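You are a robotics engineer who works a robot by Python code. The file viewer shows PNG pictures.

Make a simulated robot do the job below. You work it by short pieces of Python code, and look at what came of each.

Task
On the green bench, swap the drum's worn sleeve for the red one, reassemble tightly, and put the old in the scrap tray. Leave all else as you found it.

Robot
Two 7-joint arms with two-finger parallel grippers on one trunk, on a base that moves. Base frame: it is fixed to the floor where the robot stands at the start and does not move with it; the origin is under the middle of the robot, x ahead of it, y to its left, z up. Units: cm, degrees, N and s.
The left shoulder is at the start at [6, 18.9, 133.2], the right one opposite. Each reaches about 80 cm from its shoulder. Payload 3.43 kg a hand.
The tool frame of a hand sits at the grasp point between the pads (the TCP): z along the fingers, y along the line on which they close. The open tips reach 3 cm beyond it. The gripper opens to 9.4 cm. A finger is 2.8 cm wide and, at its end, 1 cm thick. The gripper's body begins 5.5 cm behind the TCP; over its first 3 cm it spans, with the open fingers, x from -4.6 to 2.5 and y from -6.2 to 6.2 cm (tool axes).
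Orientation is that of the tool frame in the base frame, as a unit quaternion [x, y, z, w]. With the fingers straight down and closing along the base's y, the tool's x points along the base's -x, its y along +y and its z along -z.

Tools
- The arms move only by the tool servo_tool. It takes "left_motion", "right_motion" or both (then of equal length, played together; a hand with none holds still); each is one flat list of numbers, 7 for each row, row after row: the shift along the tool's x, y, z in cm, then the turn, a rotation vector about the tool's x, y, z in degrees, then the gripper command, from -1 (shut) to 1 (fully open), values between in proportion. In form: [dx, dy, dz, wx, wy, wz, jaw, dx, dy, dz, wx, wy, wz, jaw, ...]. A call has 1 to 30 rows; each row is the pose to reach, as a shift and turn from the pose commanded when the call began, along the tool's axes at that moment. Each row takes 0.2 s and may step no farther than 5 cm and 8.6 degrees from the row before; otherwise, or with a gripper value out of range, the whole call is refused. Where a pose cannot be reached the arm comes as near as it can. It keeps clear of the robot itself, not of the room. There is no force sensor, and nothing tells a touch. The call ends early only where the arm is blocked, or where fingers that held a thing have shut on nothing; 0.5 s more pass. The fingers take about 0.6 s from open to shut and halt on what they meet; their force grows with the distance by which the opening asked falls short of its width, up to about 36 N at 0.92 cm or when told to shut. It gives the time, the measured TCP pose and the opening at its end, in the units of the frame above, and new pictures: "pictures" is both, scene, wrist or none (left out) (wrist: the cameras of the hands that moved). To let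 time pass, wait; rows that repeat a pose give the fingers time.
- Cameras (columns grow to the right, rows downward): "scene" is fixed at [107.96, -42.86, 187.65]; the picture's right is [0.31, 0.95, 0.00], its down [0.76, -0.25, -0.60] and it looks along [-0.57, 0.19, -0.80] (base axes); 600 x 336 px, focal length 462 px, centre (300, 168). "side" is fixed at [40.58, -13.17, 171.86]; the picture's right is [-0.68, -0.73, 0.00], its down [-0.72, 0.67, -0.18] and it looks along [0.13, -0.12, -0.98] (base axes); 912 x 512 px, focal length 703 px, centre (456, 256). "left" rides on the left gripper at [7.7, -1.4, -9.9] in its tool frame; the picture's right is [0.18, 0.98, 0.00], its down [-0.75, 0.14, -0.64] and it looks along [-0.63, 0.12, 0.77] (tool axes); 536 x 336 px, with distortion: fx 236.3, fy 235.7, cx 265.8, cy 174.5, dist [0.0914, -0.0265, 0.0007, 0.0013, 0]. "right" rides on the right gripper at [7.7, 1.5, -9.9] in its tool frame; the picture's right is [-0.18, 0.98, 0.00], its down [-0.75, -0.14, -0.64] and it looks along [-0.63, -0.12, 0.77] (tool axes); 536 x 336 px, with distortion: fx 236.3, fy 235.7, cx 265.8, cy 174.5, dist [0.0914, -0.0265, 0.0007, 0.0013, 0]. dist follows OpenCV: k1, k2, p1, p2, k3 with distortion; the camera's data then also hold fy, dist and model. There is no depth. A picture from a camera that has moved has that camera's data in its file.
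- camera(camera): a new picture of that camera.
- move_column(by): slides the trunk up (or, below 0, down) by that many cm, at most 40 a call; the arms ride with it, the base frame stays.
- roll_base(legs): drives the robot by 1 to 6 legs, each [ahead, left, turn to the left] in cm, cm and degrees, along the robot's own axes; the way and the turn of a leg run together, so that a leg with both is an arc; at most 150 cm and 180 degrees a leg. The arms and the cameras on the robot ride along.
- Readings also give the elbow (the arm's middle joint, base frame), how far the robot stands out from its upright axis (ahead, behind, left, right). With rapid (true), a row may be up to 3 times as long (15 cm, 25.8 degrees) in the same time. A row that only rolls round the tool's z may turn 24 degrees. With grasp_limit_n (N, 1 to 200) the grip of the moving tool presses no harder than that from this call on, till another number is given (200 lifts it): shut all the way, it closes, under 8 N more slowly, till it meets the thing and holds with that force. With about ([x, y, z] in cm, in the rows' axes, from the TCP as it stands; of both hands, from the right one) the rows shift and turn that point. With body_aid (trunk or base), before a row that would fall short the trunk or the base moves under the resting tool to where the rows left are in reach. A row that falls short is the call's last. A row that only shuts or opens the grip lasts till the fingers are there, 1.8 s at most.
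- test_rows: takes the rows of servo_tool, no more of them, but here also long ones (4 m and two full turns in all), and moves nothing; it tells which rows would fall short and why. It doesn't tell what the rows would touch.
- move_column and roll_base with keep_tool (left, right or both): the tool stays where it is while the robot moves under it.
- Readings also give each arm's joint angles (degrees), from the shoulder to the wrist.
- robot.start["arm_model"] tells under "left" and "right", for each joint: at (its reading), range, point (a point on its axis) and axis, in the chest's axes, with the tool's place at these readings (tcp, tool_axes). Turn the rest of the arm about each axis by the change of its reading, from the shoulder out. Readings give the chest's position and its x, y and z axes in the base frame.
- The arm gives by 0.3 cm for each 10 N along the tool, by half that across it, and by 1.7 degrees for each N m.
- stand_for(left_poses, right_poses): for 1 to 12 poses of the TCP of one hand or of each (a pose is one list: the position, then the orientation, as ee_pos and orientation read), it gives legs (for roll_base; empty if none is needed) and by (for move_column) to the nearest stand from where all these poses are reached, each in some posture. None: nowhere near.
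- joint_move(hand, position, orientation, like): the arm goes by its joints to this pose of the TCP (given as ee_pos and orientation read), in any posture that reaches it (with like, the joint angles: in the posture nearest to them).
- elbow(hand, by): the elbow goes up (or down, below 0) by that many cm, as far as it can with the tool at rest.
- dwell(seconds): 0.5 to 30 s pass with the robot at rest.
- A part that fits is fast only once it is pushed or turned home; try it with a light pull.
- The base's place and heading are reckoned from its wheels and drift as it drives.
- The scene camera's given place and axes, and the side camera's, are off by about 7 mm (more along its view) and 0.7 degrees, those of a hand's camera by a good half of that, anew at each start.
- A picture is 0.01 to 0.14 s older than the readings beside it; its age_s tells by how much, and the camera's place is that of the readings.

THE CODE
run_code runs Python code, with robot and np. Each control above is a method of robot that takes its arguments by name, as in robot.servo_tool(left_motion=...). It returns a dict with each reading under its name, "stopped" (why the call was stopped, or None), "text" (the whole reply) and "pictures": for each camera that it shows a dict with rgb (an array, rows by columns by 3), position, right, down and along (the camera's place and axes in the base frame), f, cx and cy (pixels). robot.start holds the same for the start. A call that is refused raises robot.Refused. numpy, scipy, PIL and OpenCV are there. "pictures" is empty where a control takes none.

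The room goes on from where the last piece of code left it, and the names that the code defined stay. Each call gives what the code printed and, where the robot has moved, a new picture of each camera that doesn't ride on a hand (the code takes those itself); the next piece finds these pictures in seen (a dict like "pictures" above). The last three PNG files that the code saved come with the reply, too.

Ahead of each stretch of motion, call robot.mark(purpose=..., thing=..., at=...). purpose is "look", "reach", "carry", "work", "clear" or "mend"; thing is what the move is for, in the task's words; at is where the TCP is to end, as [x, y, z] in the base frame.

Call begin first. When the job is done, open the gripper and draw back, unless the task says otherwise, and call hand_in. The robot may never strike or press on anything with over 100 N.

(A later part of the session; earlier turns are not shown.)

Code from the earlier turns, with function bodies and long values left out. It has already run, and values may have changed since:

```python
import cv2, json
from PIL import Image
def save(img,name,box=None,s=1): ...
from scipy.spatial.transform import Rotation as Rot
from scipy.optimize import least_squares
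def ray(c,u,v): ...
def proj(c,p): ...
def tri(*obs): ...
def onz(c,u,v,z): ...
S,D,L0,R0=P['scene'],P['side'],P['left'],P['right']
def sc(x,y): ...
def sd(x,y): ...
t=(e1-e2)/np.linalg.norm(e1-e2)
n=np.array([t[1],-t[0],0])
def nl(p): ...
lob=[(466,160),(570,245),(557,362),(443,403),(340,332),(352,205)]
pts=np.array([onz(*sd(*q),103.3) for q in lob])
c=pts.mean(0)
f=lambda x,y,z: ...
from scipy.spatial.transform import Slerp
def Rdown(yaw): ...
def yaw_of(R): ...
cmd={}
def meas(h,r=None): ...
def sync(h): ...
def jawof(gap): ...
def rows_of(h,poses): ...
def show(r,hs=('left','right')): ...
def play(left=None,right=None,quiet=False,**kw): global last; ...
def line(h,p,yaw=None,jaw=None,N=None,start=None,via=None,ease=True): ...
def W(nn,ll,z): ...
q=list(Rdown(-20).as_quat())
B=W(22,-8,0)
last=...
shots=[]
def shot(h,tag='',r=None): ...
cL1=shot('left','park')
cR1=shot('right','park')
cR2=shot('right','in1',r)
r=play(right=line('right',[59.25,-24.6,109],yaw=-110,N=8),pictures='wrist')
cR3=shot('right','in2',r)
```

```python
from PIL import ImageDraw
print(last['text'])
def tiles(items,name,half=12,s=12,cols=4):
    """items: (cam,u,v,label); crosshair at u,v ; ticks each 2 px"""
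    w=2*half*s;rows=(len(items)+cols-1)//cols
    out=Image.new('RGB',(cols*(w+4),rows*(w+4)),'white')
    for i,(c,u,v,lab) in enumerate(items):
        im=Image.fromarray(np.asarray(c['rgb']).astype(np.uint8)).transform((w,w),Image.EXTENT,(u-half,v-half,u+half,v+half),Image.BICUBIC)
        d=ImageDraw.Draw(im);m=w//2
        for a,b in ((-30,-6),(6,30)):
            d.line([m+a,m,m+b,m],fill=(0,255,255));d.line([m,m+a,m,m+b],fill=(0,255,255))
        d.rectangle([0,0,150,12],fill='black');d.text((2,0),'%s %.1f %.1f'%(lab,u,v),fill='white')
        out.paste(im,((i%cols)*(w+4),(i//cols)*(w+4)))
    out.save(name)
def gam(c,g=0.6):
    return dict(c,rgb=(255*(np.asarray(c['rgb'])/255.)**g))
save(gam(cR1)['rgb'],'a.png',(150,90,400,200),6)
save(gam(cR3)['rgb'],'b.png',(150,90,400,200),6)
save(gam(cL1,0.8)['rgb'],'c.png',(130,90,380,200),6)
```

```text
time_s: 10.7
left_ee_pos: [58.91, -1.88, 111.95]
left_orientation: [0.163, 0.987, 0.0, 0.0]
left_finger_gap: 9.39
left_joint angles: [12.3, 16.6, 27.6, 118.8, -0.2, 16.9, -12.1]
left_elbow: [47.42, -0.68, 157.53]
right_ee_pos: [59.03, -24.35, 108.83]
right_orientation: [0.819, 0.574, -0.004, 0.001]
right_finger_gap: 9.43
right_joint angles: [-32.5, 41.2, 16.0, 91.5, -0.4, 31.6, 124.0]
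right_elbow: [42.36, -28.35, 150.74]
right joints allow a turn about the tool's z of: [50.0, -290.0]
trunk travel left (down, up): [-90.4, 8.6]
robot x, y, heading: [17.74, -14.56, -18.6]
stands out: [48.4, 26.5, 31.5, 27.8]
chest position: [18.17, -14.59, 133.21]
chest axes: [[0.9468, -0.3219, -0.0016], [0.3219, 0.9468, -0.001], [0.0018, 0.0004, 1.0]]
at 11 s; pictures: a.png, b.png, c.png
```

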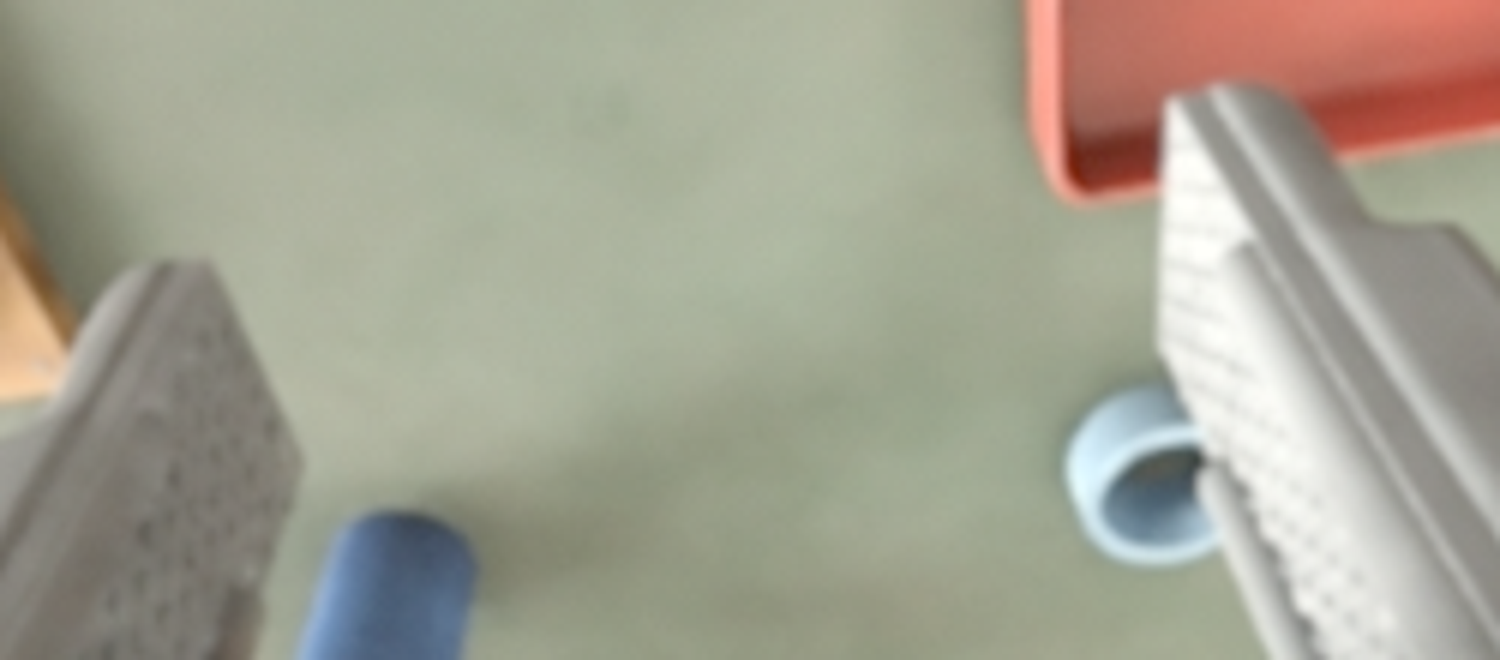

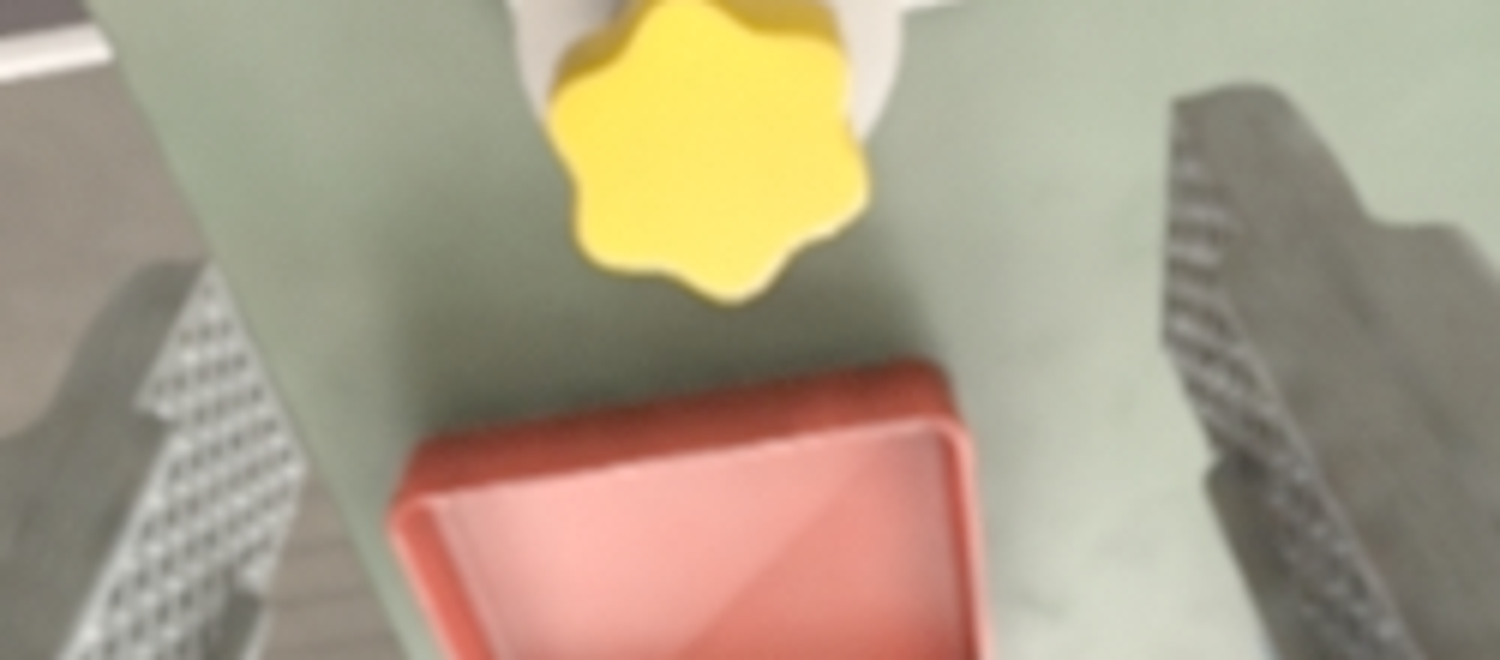

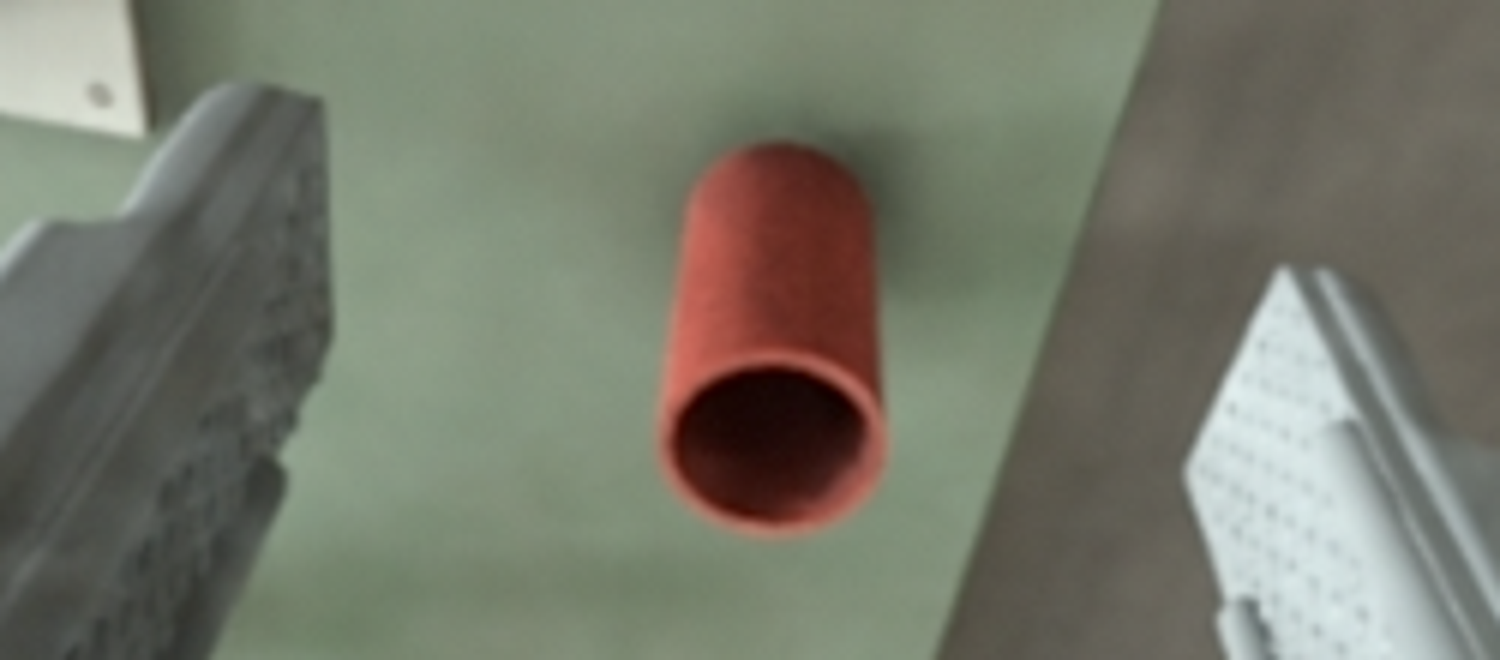

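```python
for c,h in ((L0,'left'),(R0,'right')):
    p,R=meas(h,robot.start);c.update(h=h,tcp=p,R=R,gap=robot.start[h+'_finger_gap'],old=True)
S['h']='scene';D['h']='side'
obs=[]
def add(c,s,o=(0,0),**k):
    for nm,(x,y) in k.items(): obs.append([c,o[0]+x/s,o[1]+y/s,nm])
add(S,6,(260,180),a=(172,285),b=(435,290),c=(437,528),d=(163,525),sa=(198,306),sb=(408,311),sc=(408,504),sd=(191,499),K=(306,183))
add(D,6,(340,120),a=(838,655),b=(358,862),c=(160,398),d=(632,202),sa=(773,632),sb=(383,798),sc=(219,420),sd=(603,260),K=(453,284))
add(cL1,2,a=(100,33),b=(288,72),c=(309,225),sa=(124,54),sb=(273,88),sc=(293,212))
add(cR2,2.5,a=(642,83),d=(790,207),c=(944,23),sa=(669,75),sc=(915,29))
add(cR3,2.5,b=(535,38),d=(783,222),sb=(560,57),sc=(746,9),sd=(762,206))
add(cR1,2,(0,-336),d=(997,862),sd=(1018,846))
add(L0,5,(0,70),a=(182,127),sa=(229,180),sb=(593,328))
tiles([tuple(o) for o in obs[18:]],'a.png',half=8,s=16,cols=5)
gob=[]
def addg(c,s,o=(0,0),**k):
    for nm,(x,y) in k.items(): gob.append([c,o[0]+x/s,o[1]+y/s,nm])
addg(cR1,6,(150,90),tpm=(212,258),tmm=(305,465),tpp=(1171,99),tmp=(1161,345))
addg(cL1,6,(130,90),tpm=(325,99),tmm=(334,342),tpp=(1283,264),tmp=(1184,473))
addg(cR1,2.5,b2m=(263,671),b1m=(421,652),b1p=(831,610),b2p=(1027,594),b3m=(247,612),b3p=(1062,521))
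addg(cL1,2,b2m=(225,475),b1m=(382,488),b1p=(709,525),b2p=(836,542),b3m=(200,418),b3p=(850,494))
tiles([(gam(o[0]),)+tuple(o[1:]) for o in gob],'b.png',half=14,s=9,cols=5)
tiles([tuple(o) for o in obs[:18]],'c.png',half=8,s=16,cols=5)
```

```text
Traceback (most recent call last):
  File "code8", line 8, in <module>
    add(S,6,(260,180),a=(172,285),b=(435,290),c=(437,528),d=(163,525),sa=(198,306),sb=(408,311),sc=(408,504),sd=(191,499),K=(306,183))
    ~~~^^^^^^^^^^^^^^^^^^^^^^^^^^^^^^^^^^^^^^^^^^^^^^^^^^^^^^^^^^^^^^^^^^^^^^^^^^^^^^^^^^^^^^^^^^^^^^^^^^^^^^^^^^^^^^^^^^^^^^^^^^^^^^^
TypeError: add() got multiple values for argument 'c'
at 11 s; pictures: none, as the robot has not moved
```

```python
obs=[]
def add(cam,s,o=(0,0),/,**k):
    for nm,(x,y) in k.items(): obs.append([cam,o[0]+x/s,o[1]+y/s,nm])
add(S,6,(260,180),a=(172,285),b=(435,290),c=(437,528),d=(163,525),sa=(198,306),sb=(408,311),sc=(408,504),sd=(191,499),K=(306,183))
add(D,6,(340,120),a=(838,655),b=(358,862),c=(160,398),d=(632,202),sa=(773,632),sb=(383,798),sc=(219,420),sd=(603,260),K=(453,284))
add(cL1,2,a=(100,33),b=(288,72),c=(309,225),sa=(124,54),sb=(273,88),sc=(293,212))
add(cR2,2.5,a=(642,83),d=(790,207),c=(944,23),sa=(669,75),sc=(915,29))
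add(cR3,2.5,b=(535,38),d=(783,222),sb=(560,57),sc=(746,9),sd=(762,206))
add(cR1,2,(0,-336),d=(997,862),sd=(1018,846))
add(L0,5,(0,70),a=(182,127),sa=(229,180),sb=(593,328))
tiles([tuple(o) for o in obs[18:]],'a.png',half=8,s=16,cols=5)
gob=[]
def addg(c,s,o=(0,0),/,**k):
    for nm,(x,y) in k.items(): gob.append([c,o[0]+x/s,o[1]+y/s,nm])
addg(cR1,6,(150,90),tpm=(212,258),tmm=(305,465),tpp=(1171,99),tmp=(1161,345))
addg(cL1,6,(130,90),tpm=(325,99),tmm=(334,342),tpp=(1283,264),tmp=(1184,473))
addg(cR1,2.5,b2m=(263,671),b1m=(421,652),b1p=(831,610),b2p=(1027,594),b3m=(247,612),b3p=(1062,521))
addg(cL1,2,b2m=(225,475),b1m=(382,488),b1p=(709,525),b2p=(836,542),b3m=(200,418),b3p=(850,494))
tiles([(gam(o[0]),)+tuple(o[1:]) for o in gob],'b.png',half=14,s=9,cols=5)
tiles([tuple(o) for o in obs[:18]],'c.png',half=8,s=16,cols=5)
```

```text
at 11 s; pictures: a.png, b.png, c.png
```

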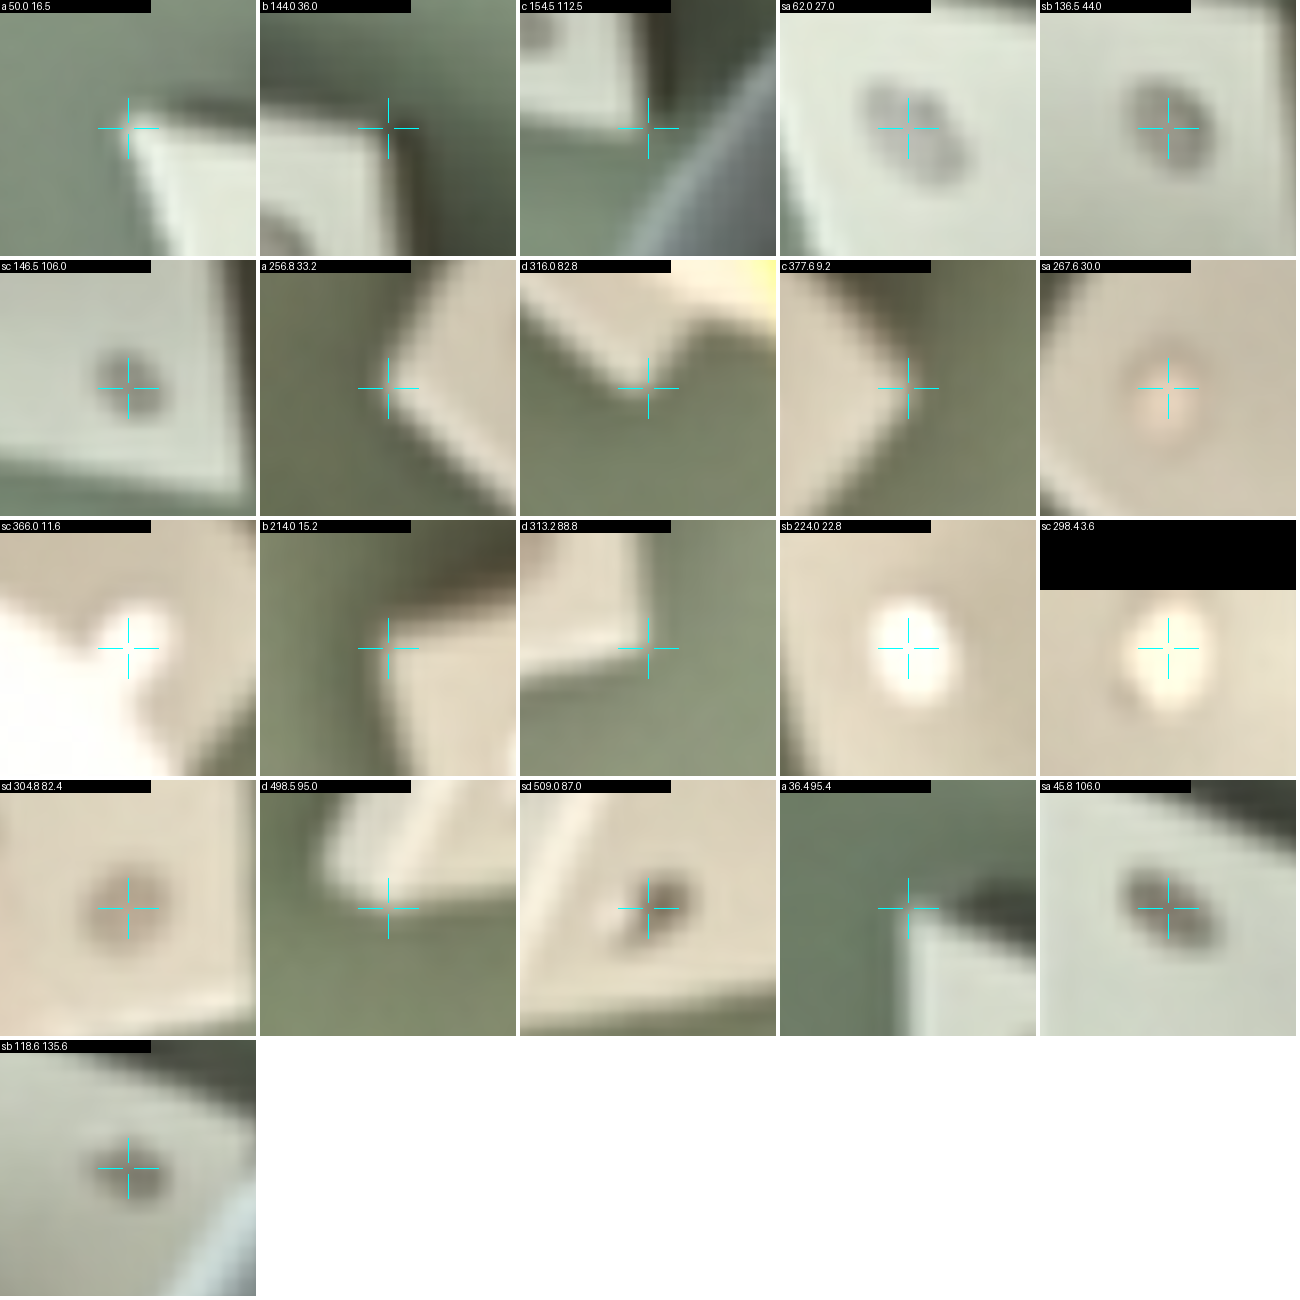

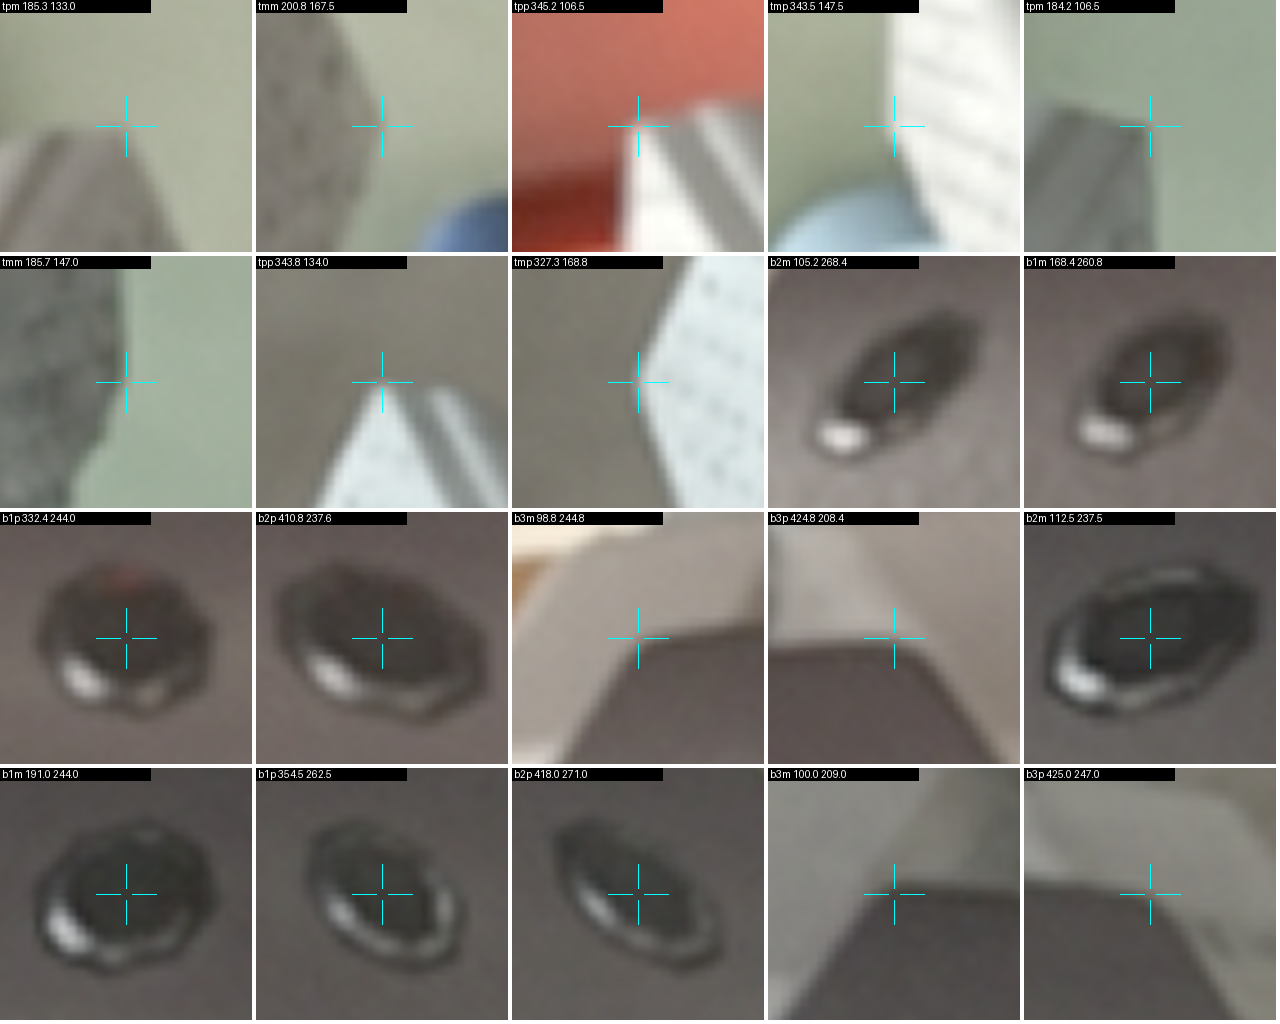

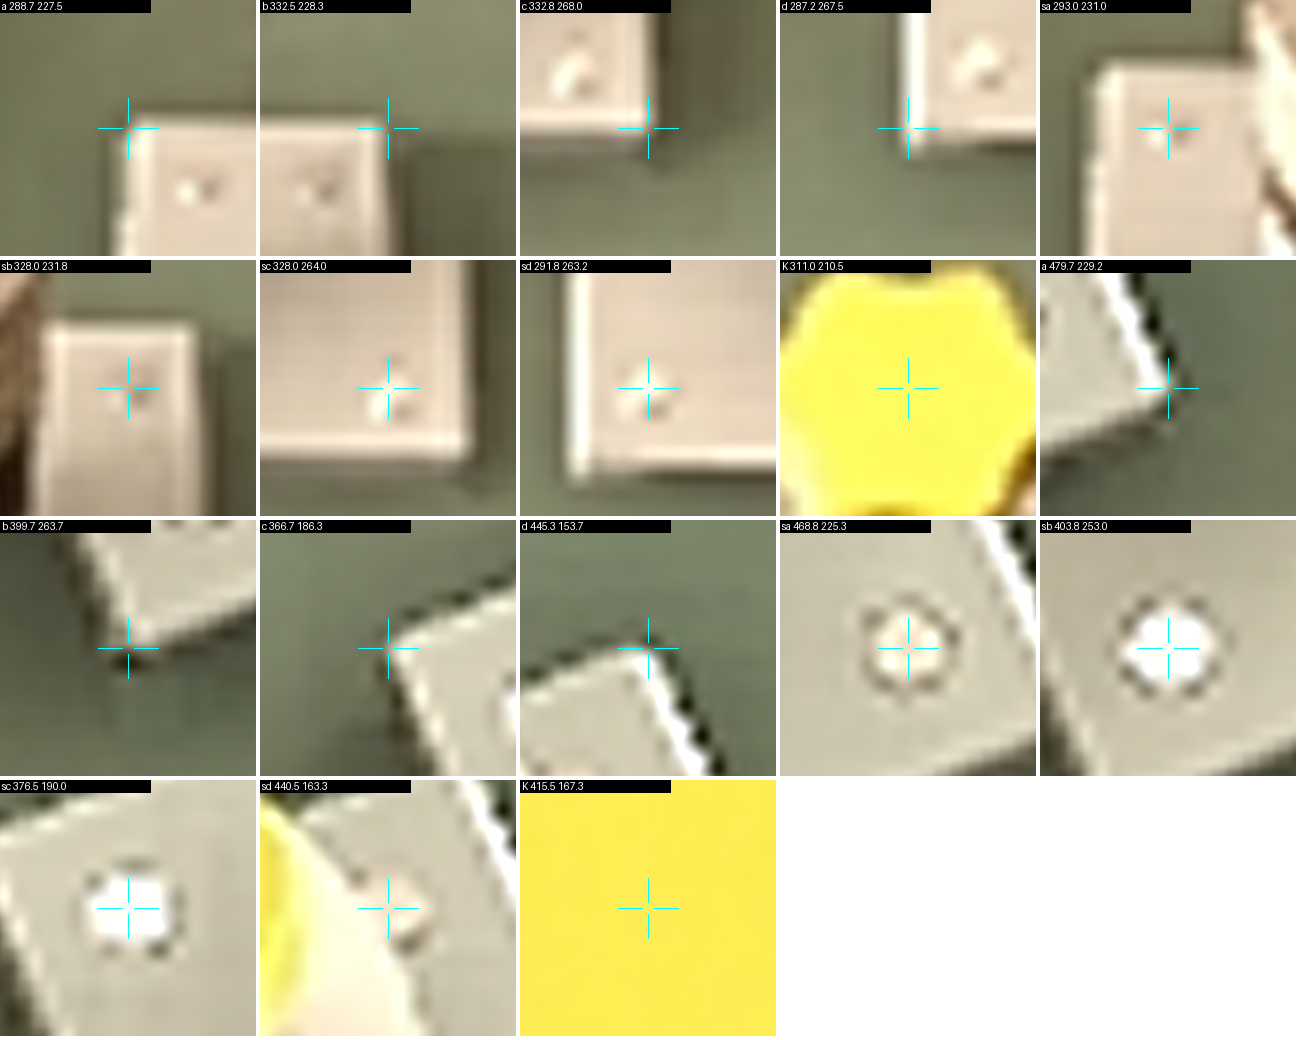

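```python
def knob_edge(c,box,N=36,frac=0.93):
    im=np.asarray(c['rgb']).astype(np.float32);x0,y0,x1,y1=box;s=4
    sub=cv2.resize(im[y0:y1,x0:x1],None,fx=s,fy=s,interpolation=cv2.INTER_CUBIC)
    sub=cv2.GaussianBlur(sub,(0,0),2)
    yel=(sub[...,0]+sub[...,1])/2-sub[...,2]
    core=yel>0.8*np.percentile(yel,99); g0=np.median(sub[...,1][core]); y0_=np.median(yel[core])
    m=((yel>0.55*y0_)).astype(np.uint8)
    top=((yel>0.55*y0_)&(sub[...,1]>frac*g0)).astype(np.uint8)
    cn=max(cv2.findContours(m,cv2.RETR_EXTERNAL,cv2.CHAIN_APPROX_NONE)[0],key=len)[:,0]
    dt=cv2.distanceTransform(1-top,cv2.DIST_L2,3)
    ok=(dt[cn[:,1],cn[:,0]]<1.3*s)&(cn[:,0]>2)&(cn[:,1]>2)
    q=cn[ok];q=q[np.linspace(0,len(q)-1,N).astype(int)]
    return (q+0.5)/s+[x0,y0]
kobs=[(cR2,knob_edge(cR2,(305,15,390,95))),(cR3,knob_edge(cR3,(230,75,305,150))),(cL1,knob_edge(cL1,(0,90,60,155),20))]
cobs=[] # circles about the drum's axis: cam, pts, name
def addc(c,nm,s,o,pts): cobs.append((c,np.array(pts)/s+o,nm))
addc(cR3,'wash',2.5,(0,0),[(591,240),(598,199),(628,168),(667,156),(712,168),(742,199),(751,235),(745,266),(598,270)])
addc(cR2,'wash',2.5,(0,0),[(763,128),(775,77),(812,32),(865,13),(900,24),(925,55),(775,170),(800,195)])
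addc(cL1,'wash',2,(0,0),[(12,190),(20,170),(42,164),(85,173),(125,197),(147,228),(149,252),(135,267),(112,270)])
addc(D,'wash',6,(340,120),[(304,345),(622,345),(463,497),(350,452),(575,450),(340,245)])
circ0={'wash':(2.8,99.6)}
def campose(c,X):
    """corrected camera for parameters X"""
    h=c['h'];e=X[h];A=np.array([c['right'],c['down'],c['along']],float).T;p=np.array(c['position'],float)
    A2=A@Rot.from_rotvec(e[3:],degrees=True).as_matrix();p2=p+A@e[:3]
    if c.get('old'):
        Q=Rot.from_euler('z',X['odo'][2],degrees=True).as_matrix();b=np.array([18,-14.6,0])
        A2=Q@A2;p2=Q@(p2-b)+b+[X['odo'][0],X['odo'][1],0]
    k='n%d'%id(c)
    if k in X:
        Q=Rot.from_rotvec(X[k][3:],degrees=True).as_matrix();A2=Q@A2;p2=Q@(p2-c['tcp'])+c['tcp']+X[k][:3]
    return dict(c,position=p2,right=A2[:,0],down=A2[:,1],along=A2[:,2])
def norm_xy(c,uv):
    uv=np.atleast_2d(np.array(uv,float));fy=c.get('fy',c['f'])
    if 'dist' in c:
        K=np.array([[c['f'],0,c['cx']],[0,fy,c['cy']],[0,0,1.]])
        return cv2.undistortPoints(uv[:,None,:],K,np.array(c['dist'],float))[:,0]
    return (uv-[c['cx'],c['cy']])/[c['f'],fy]
def onzs(c,uv,z):
    xy=norm_xy(c,uv);d=xy[:,:1]*c['right']+xy[:,1:]*c['down']+c['along'];s=(z-c['position'][2])/d[:,2]
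    return c['position']+d*s[:,None],s
sg={'a':(-1,-1),'b':(-1,1),'c':(1,1),'d':(1,-1)}
def wpt(nm,X):
    ax=X['axis']
    if nm=='K': return np.array([*ax,X['knob'][0]])
    if nm in X: return X[nm]
    zp,th,hw,hs=X['plate'];s=np.array(sg[nm[-1]])*(hs if len(nm)==2 else hw);th=np.radians(th)
    return np.array([ax[0]+s[0]*np.cos(th)-s[1]*np.sin(th),ax[1]+s[0]*np.sin(th)+s[1]*np.cos(th),zp+(0.04 if len(nm)==2 else 0)])
def gpt(nm,X,gap):
    sy=1 if nm[2]=='p' else -1
    if nm[0]=='t': return np.array([X['tip'][0]*(1 if nm[1]=='p' else -1),sy*(gap/2+X['tip'][2]),X['tip'][1]])
    b=X['bolt']
    if nm[1]=='3': return np.array([b[4],sy*b[5],b[6]])
    return np.array([b[0],sy*b[int(nm[1])],b[3]])
extra=[]
def bundle(more={}):
    pri={'left':(np.zeros(6),[.25]*3+[.3]*3),'right':(np.zeros(6),[.25]*3+[.3]*3),'scene':(np.zeros(6),[.6,.6,1]+[.6]*3),'side':(np.zeros(6),[.6,.6,1]+[.6]*3),
     'odo':(np.zeros(3),[.5,.5,.7]),'axis':([59.25,-24.6],[9,9]),'knob':([103.3,1.95,.2,10],[9,1,1,30]),'plate':([86.4,-19.5,5.5,4.5],[9,9,1,1]),
     'tip':([1.3,3,0],[.3,.1,.05]),'bolt':([2.5,2,3.5,-6.5,2.5,4.5,-5.5],[3]*7)}
    for k,v in circ0.items(): pri[k]=(v,[2,5])
    pri.update(more)
    for o in obs+kobs+cobs:
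        if 'tcp' in o[0]: pri['n%d'%id(o[0])]=(np.zeros(6),[.04]*3+[.1]*3)
    keys=list(pri);x0=np.concatenate([np.array(pri[k][0],float) for k in keys]);sig=np.concatenate([np.array(pri[k][1],float) for k in keys])
    idx=np.cumsum([0]+[len(pri[k][0]) for k in keys])
    def un(x): return {k:x[idx[i]:idx[i+1]] for i,k in enumerate(keys)}
    def res(x,parts=False):
        X=un(x);cc={}
        def C(c):
            if id(c) not in cc: cc[id(c)]=campose(c,X)
            return cc[id(c)]
        r1=np.concatenate([(proj(C(c),wpt(nm,X))[0]-[u,v])/0.4 for c,u,v,nm in obs])
        r2=[]
        for c,u,v,nm in gob:
            k=('g',id(c))
            if k not in cc: cc[k]=campose(dict(c),{c['h']:X[c['h']]})
            r2.append((proj(cc[k],c['tcp']+c['R'].apply(gpt(nm,X,c['gap'])))[0]-[u,v])/0.6)
        r2=np.concatenate(r2);r3=[]
        for c,uv in kobs:
            p,s=onzs(C(c),uv,X['knob'][0]);d=p[:,:2]-X['axis'];a=np.arctan2(d[:,1],d[:,0])
            r3.append((np.hypot(*d.T)-X['knob'][1]-X['knob'][2]*np.cos(6*(a-np.radians(X['knob'][3]))))*c['f']/s/1.2)
        for c,uv,nm in cobs:
            p,s=onzs(C(c),uv,X[nm][1]);d=p[:,:2]-X['axis'];r3.append((np.hypot(*d.T)-X[nm][0])*c['f']/s/1.0)
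        r3=np.concatenate(r3)
        r4=np.concatenate([np.zeros(0)]+[f(X,C) for f in extra])
        if parts: return r1,r2,r3,r4
        return np.concatenate([(x-x0)/sig,r1,r2,r3,r4])
    s=least_squares(res,x0,loss='soft_l1',f_scale=2,x_scale=sig,max_nfev=40)
    X=un(s.x);sd_=un(np.sqrt(np.diag(np.linalg.inv(s.jac.T@s.jac))))
    for k in keys:
        if k[0]!='n' or not k[1].isdigit(): print(k,X[k],'+-',sd_[k])
    print('rms',[round(float(np.sqrt(np.mean(r**2))),2) for r in res(s.x,True) if len(r)])
    return X
X=bundle()
```

```text
left [ 0.12 -0.09  0.09  0.2   0.07 -0.04] +- [0.03 0.07 0.1  0.13 0.13 0.08]
right [-0.02 -0.03  0.1   0.17 -0.11 -0.33] +- [0.03 0.06 0.1  0.11 0.1  0.08]
scene [ 0.38  0.51  0.29  0.01 -0.58 -0.45] +- [0.46 0.46 0.55 0.24 0.24 0.28]
side [ 0.07  0.36  0.84 -0.12  0.06 -0.69] +- [0.21 0.22 0.3  0.14 0.13 0.2 ]
odo [ 0.15 -0.02  0.67] +- [0.15 0.27 0.42]
axis [ 58.94 -24.7 ] +- [0.04 0.05]
knob [101.87   2.     0.17  11.18] +- [0.12 0.02 0.02 0.86]
plate [ 84.91 -18.68   5.41   4.4 ] +- [0.15 0.14 0.02 0.01]
tip [1.38 2.94 0.07] +- [0.02 0.09 0.03]
bolt [ 2.4   2.16  3.94 -6.45  2.38  4.64 -5.62] +- [0.08 0.03 0.06 0.11 0.08 0.07 0.11]
wash [ 2.82 98.28] +- [0.02 0.13]
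rms [0.77, 0.34, 0.4]
at 11 s; pictures: none, as the robot has not moved
```

```python
AX=X['axis'].copy()
robot.mark(purpose='reach',thing="the drum's knob",at=[float(AX[0]),float(AX[1]),102.3])
r=play(right=line('right',[*AX,102.3],yaw=-108.8,jaw=jawof(5.8),N=6),pictures='wrist');cR4=shot('right','atknob',r)
def circle(c,cen,rad,z,N=72):
    a=np.linspace(0,2*np.pi,N+1);return proj(c,np.c_[cen[0]+rad*np.cos(a),cen[1]+rad*np.sin(a),np.full(N+1,z)])
def overlay(c,name,curves=(),box=None,s=3,g=1):
    box=box or (0,0,c['rgb'].shape[1],c['rgb'].shape[0])
    im=Image.fromarray((255*(np.asarray(c['rgb'])/255.)**g).astype(np.uint8)).crop(box);im=im.resize((int(im.width*s),int(im.height*s)),Image.BICUBIC);d=ImageDraw.Draw(im)
    for cv_,col in zip(curves,['cyan','magenta','lime','blue','orange','white']*3):
        for x,y in (np.array(cv_)-box[:2])*s: d.ellipse([x-1,y-1,x+1,y+1],fill=col)
    im.save(name)
cc=campose(cR4,X)
overlay(cR4,'a.png',[circle(cc,AX,2.17,101.87),circle(cc,AX,2.82,98.28)],(130,20,400,260),5)
```

```text
t 12.2 stopped None
  right [ 58.9  -24.41 102.3 ] yaw -108.7 gap 5.77 err [-0.04  0.29  0.  ] [-0.41 -0.01  0.09] q [-32.5, 49.4, 19.1, 87.4, -0.7, 24.1, 123.1]
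at 12 s; pictures: scene, side, a.png
```

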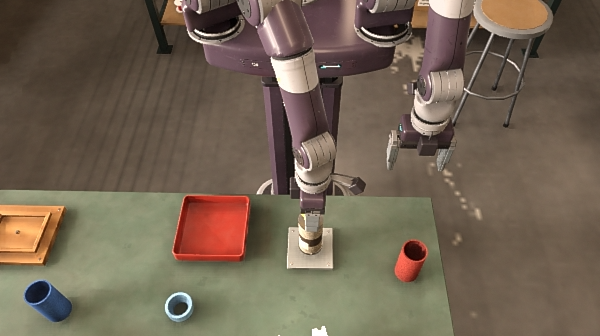

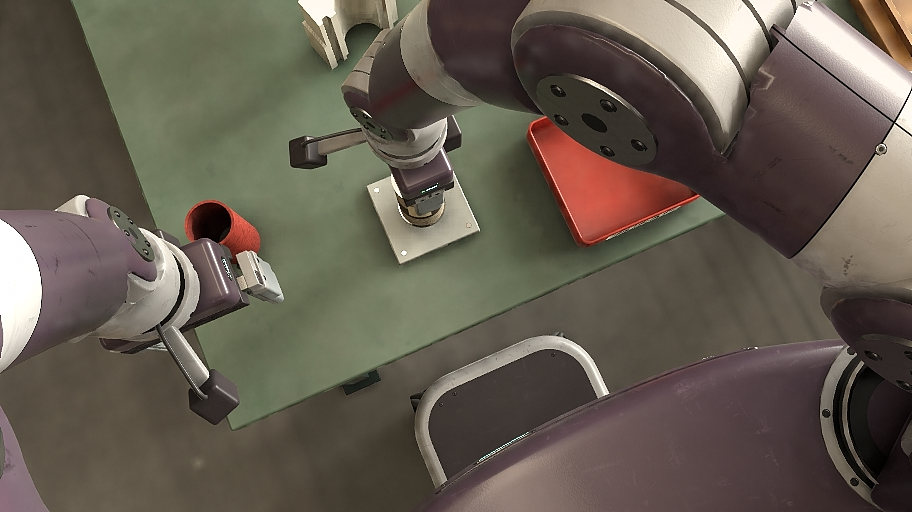

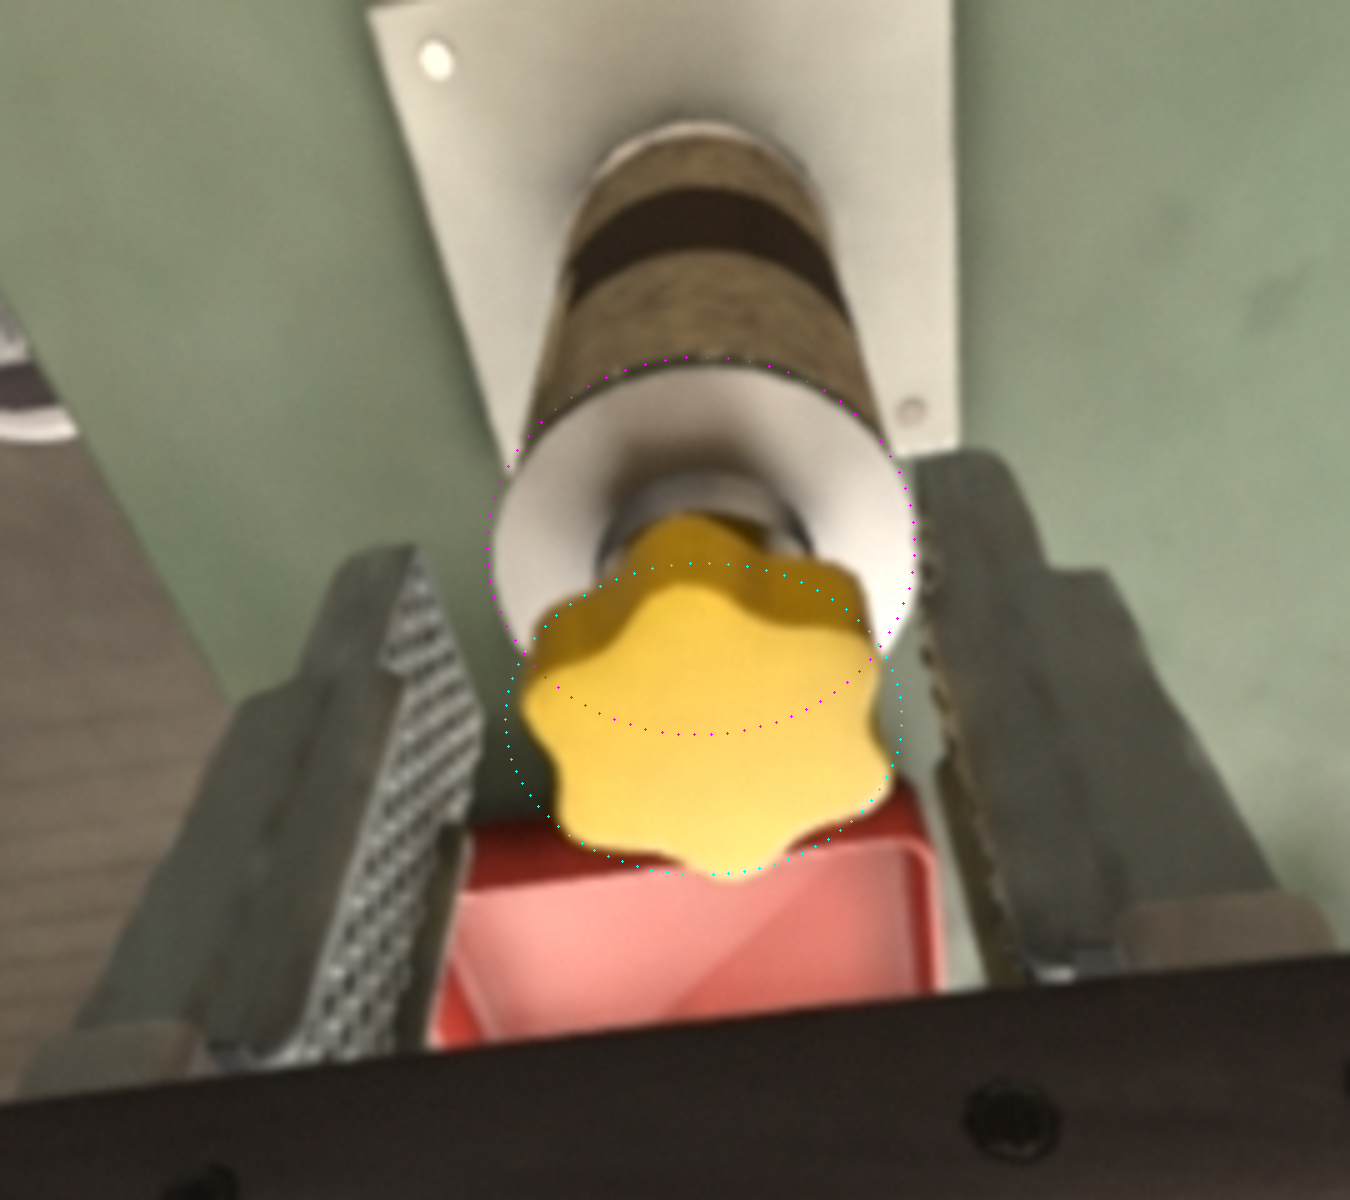

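```python
add(cR4,5,(130,20),b=(368,10),sb=(436,59),sd=(911,411),d=(961,446))
addc(cR4,'wash',5,(130,20),[(493,548),(512,472),(590,391),(700,365),(820,392),(889,455),(917,545),(905,615),(515,630)])
kobs.append((cR4,knob_edge(cR4,(225,112,320,205),frac=0.88)))
addg(cR4,5,(130,20),tpm=(416,545),tmm=(486,727))
X=bundle();AX=X['axis'].copy()
```

```text
left [ 0.09 -0.12  0.04  0.12  0.13 -0.07] +- [0.03 0.06 0.1  0.12 0.12 0.08]
right [ 0.02 -0.05  0.05  0.16 -0.17 -0.26] +- [0.03 0.06 0.1  0.1  0.09 0.07]
scene [ 0.39  0.5   0.26  0.   -0.58 -0.46] +- [0.46 0.46 0.55 0.24 0.24 0.28]
side [ 0.06  0.33  0.82 -0.12  0.06 -0.7 ] +- [0.21 0.21 0.3  0.14 0.13 0.19]
odo [ 0.15 -0.04  0.66] +- [0.14 0.27 0.41]
axis [ 58.96 -24.7 ] +- [0.03 0.04]
knob [101.91   1.99   0.16  11.37] +- [0.11 0.02 0.01 0.67]
plate [ 84.95 -18.66   5.42   4.4 ] +- [0.13 0.13 0.02 0.01]
tip [1.39 2.95 0.1 ] +- [0.02 0.09 0.03]
bolt [ 2.34  2.2   4.02 -6.42  2.33  4.72 -5.58] +- [0.07 0.03 0.05 0.11 0.07 0.06 0.11]
wash [ 2.81 98.3 ] +- [0.02 0.12]
rms [0.8, 0.75, 0.41]
at 12 s; pictures: none, as the robot has not moved
```

```python
off=np.array([0.04,-0.28,0])
pk=np.array([*AX,102.3])+off;Rk=Rdown(-108.7)
r=play(right=[(pk,Rk,jawof(5.0)),(pk,Rk,jawof(4.6)),(pk,Rk,-1)],pictures='wrist');cR5=shot('right','gripknob',r)
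cc=campose(cR5,X)
overlay(cR5,'a.png',[circle(cc,AX,2.15,101.91),circle(cc,AX,2.81,98.3)],(130,20,400,260),4)
cL2=shot('left','w');save(cL2['rgb'],'b.png',(0,0,200,200),5)
```

```text
t 13.5 stopped None
  right [ 58.97 -24.7  102.31] yaw -108.7 gap 4.08 err [-0.03  0.28  0.01] [-0.03 -0.16 -0.01] q [-31.9, 49.2, 19.1, 87.5, 0.0, 23.8, 121.8]
at 14 s; pictures: scene, side, a.png, b.png
```

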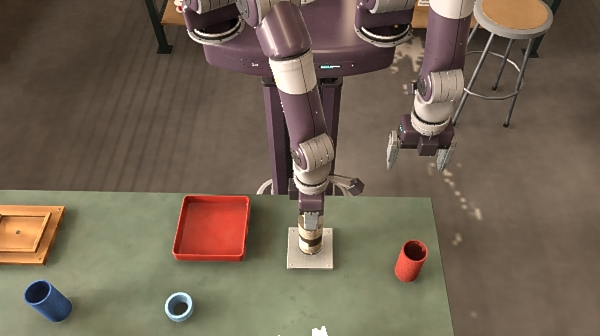

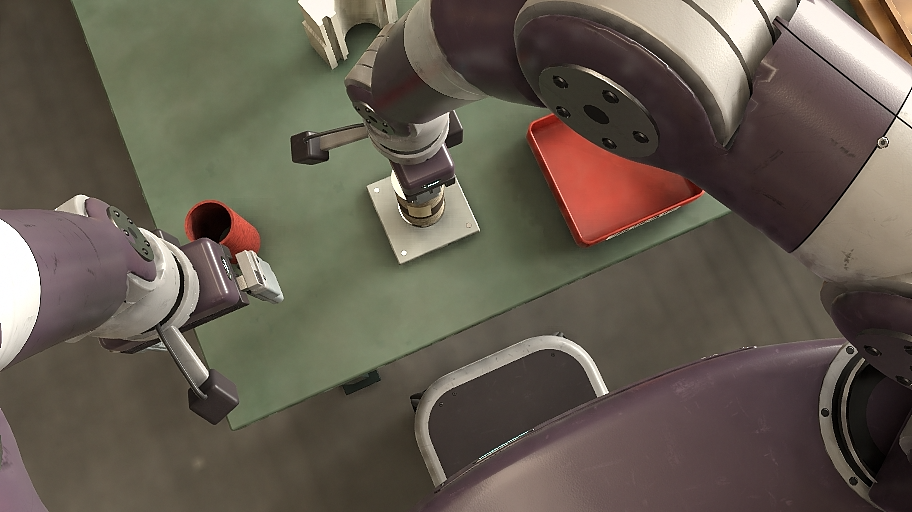

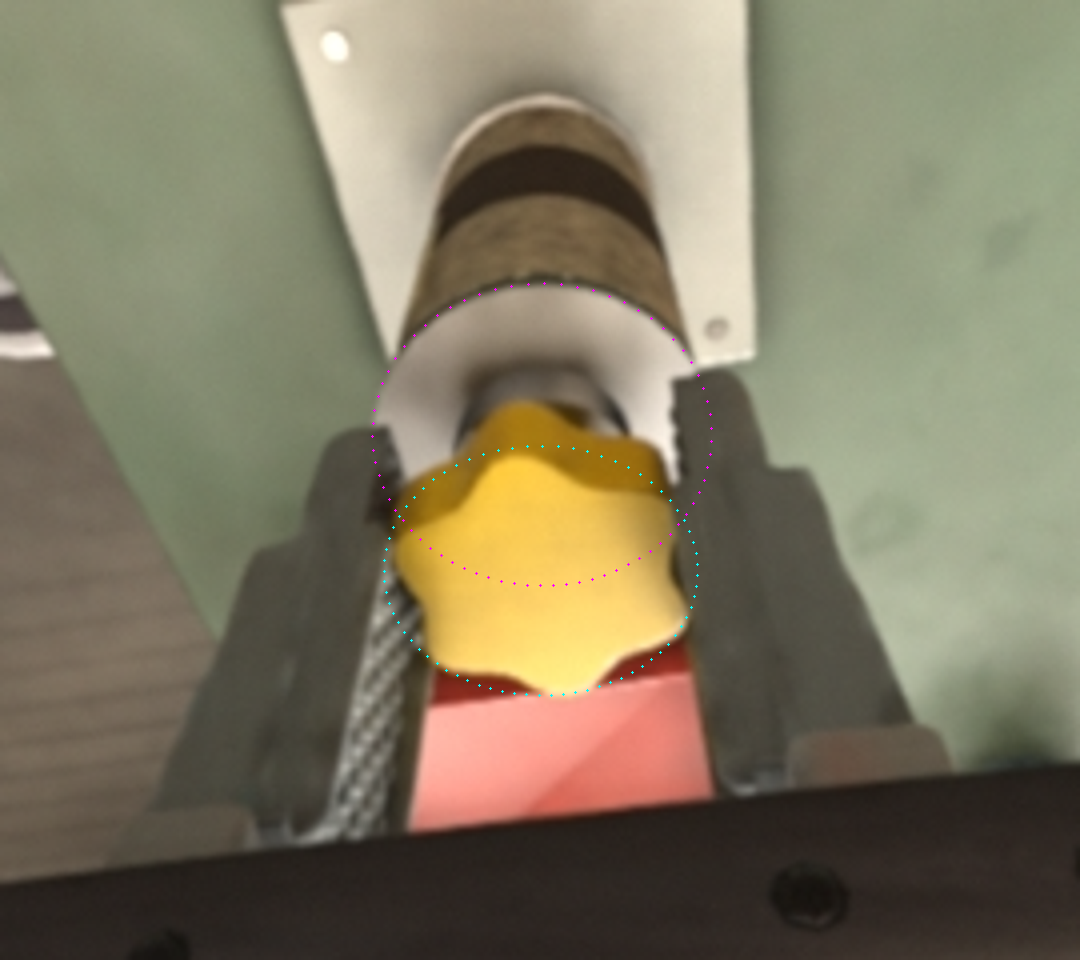

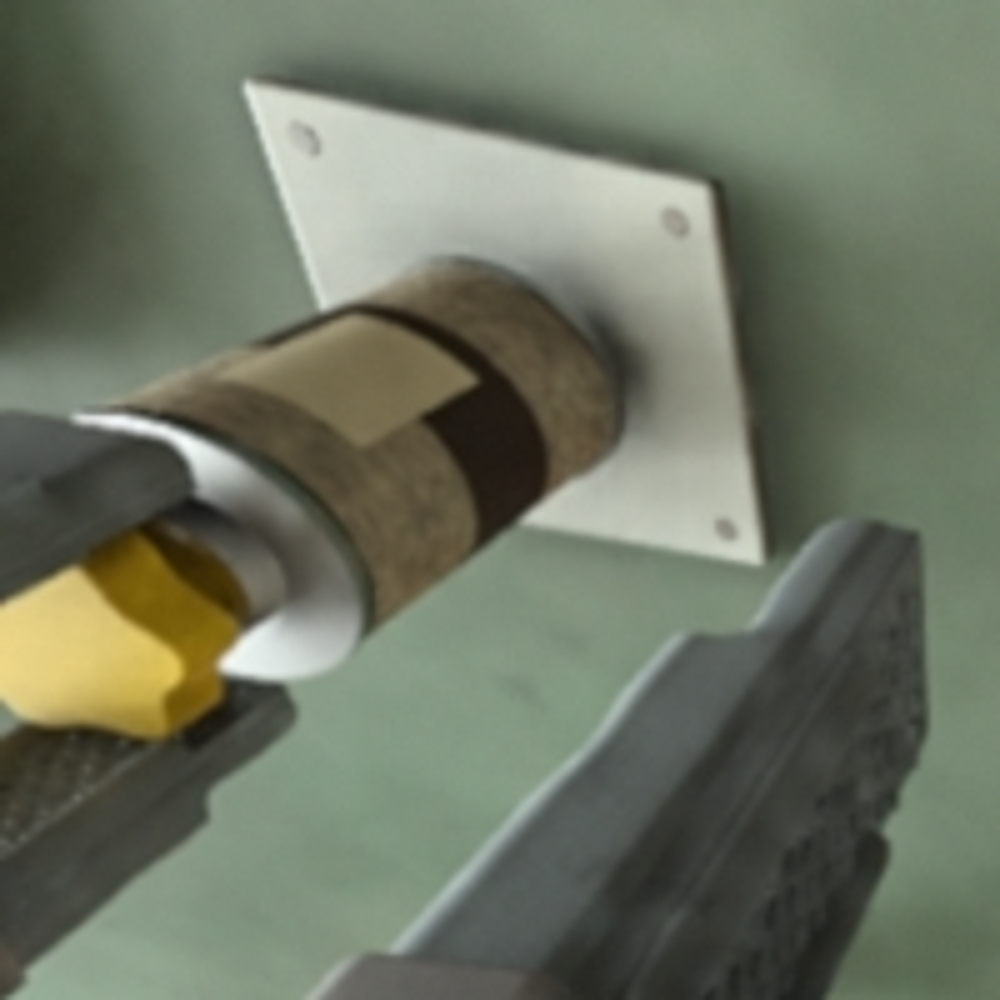

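```python
robot.mark(purpose='work',thing="the drum's knob (unscrew)",at=[float(AX[0]),float(AX[1]),102.6])
YAW=-108.7
def twist(y0,y1,dz=0,jaw=-1,step=18,h='right',p=None,**kw):
    N=max(1,int(np.ceil(abs(y1-y0)/step)));assert abs(y1-y0)<179
    p0=cmd[h][0] if p is None else p
    return play(**{h:[(p0+[0,0,dz*i/N],Rdown(y0+(y1-y0)*i/N),jaw) for i in range(1,N+1)]},**kw)
r=twist(YAW,YAW+70,dz=0.05,step=10,pictures='wrist');YAW+=70
c=shot('right','t1',r);cc=campose(c,X)
overlay(c,'a.png',[circle(cc,AX,2.15,101.91),circle(cc,AX,2.81,98.3)],(130,20,400,260),4)
cL=shot('left','w');save(cL['rgb'],'b.png',(0,0,200,200),5)
```

```text
t 15.3 stopped None
  right [ 59.03 -24.76 102.39] yaw -38.6 gap 4.08 err [0.03 0.22 0.04] [ 0.11 -0.04  0.06] q [-31.8, 48.8, 19.9, 87.1, 0.2, 23.9, 51.6]
at 15 s; pictures: scene, side, a.png, b.png
```

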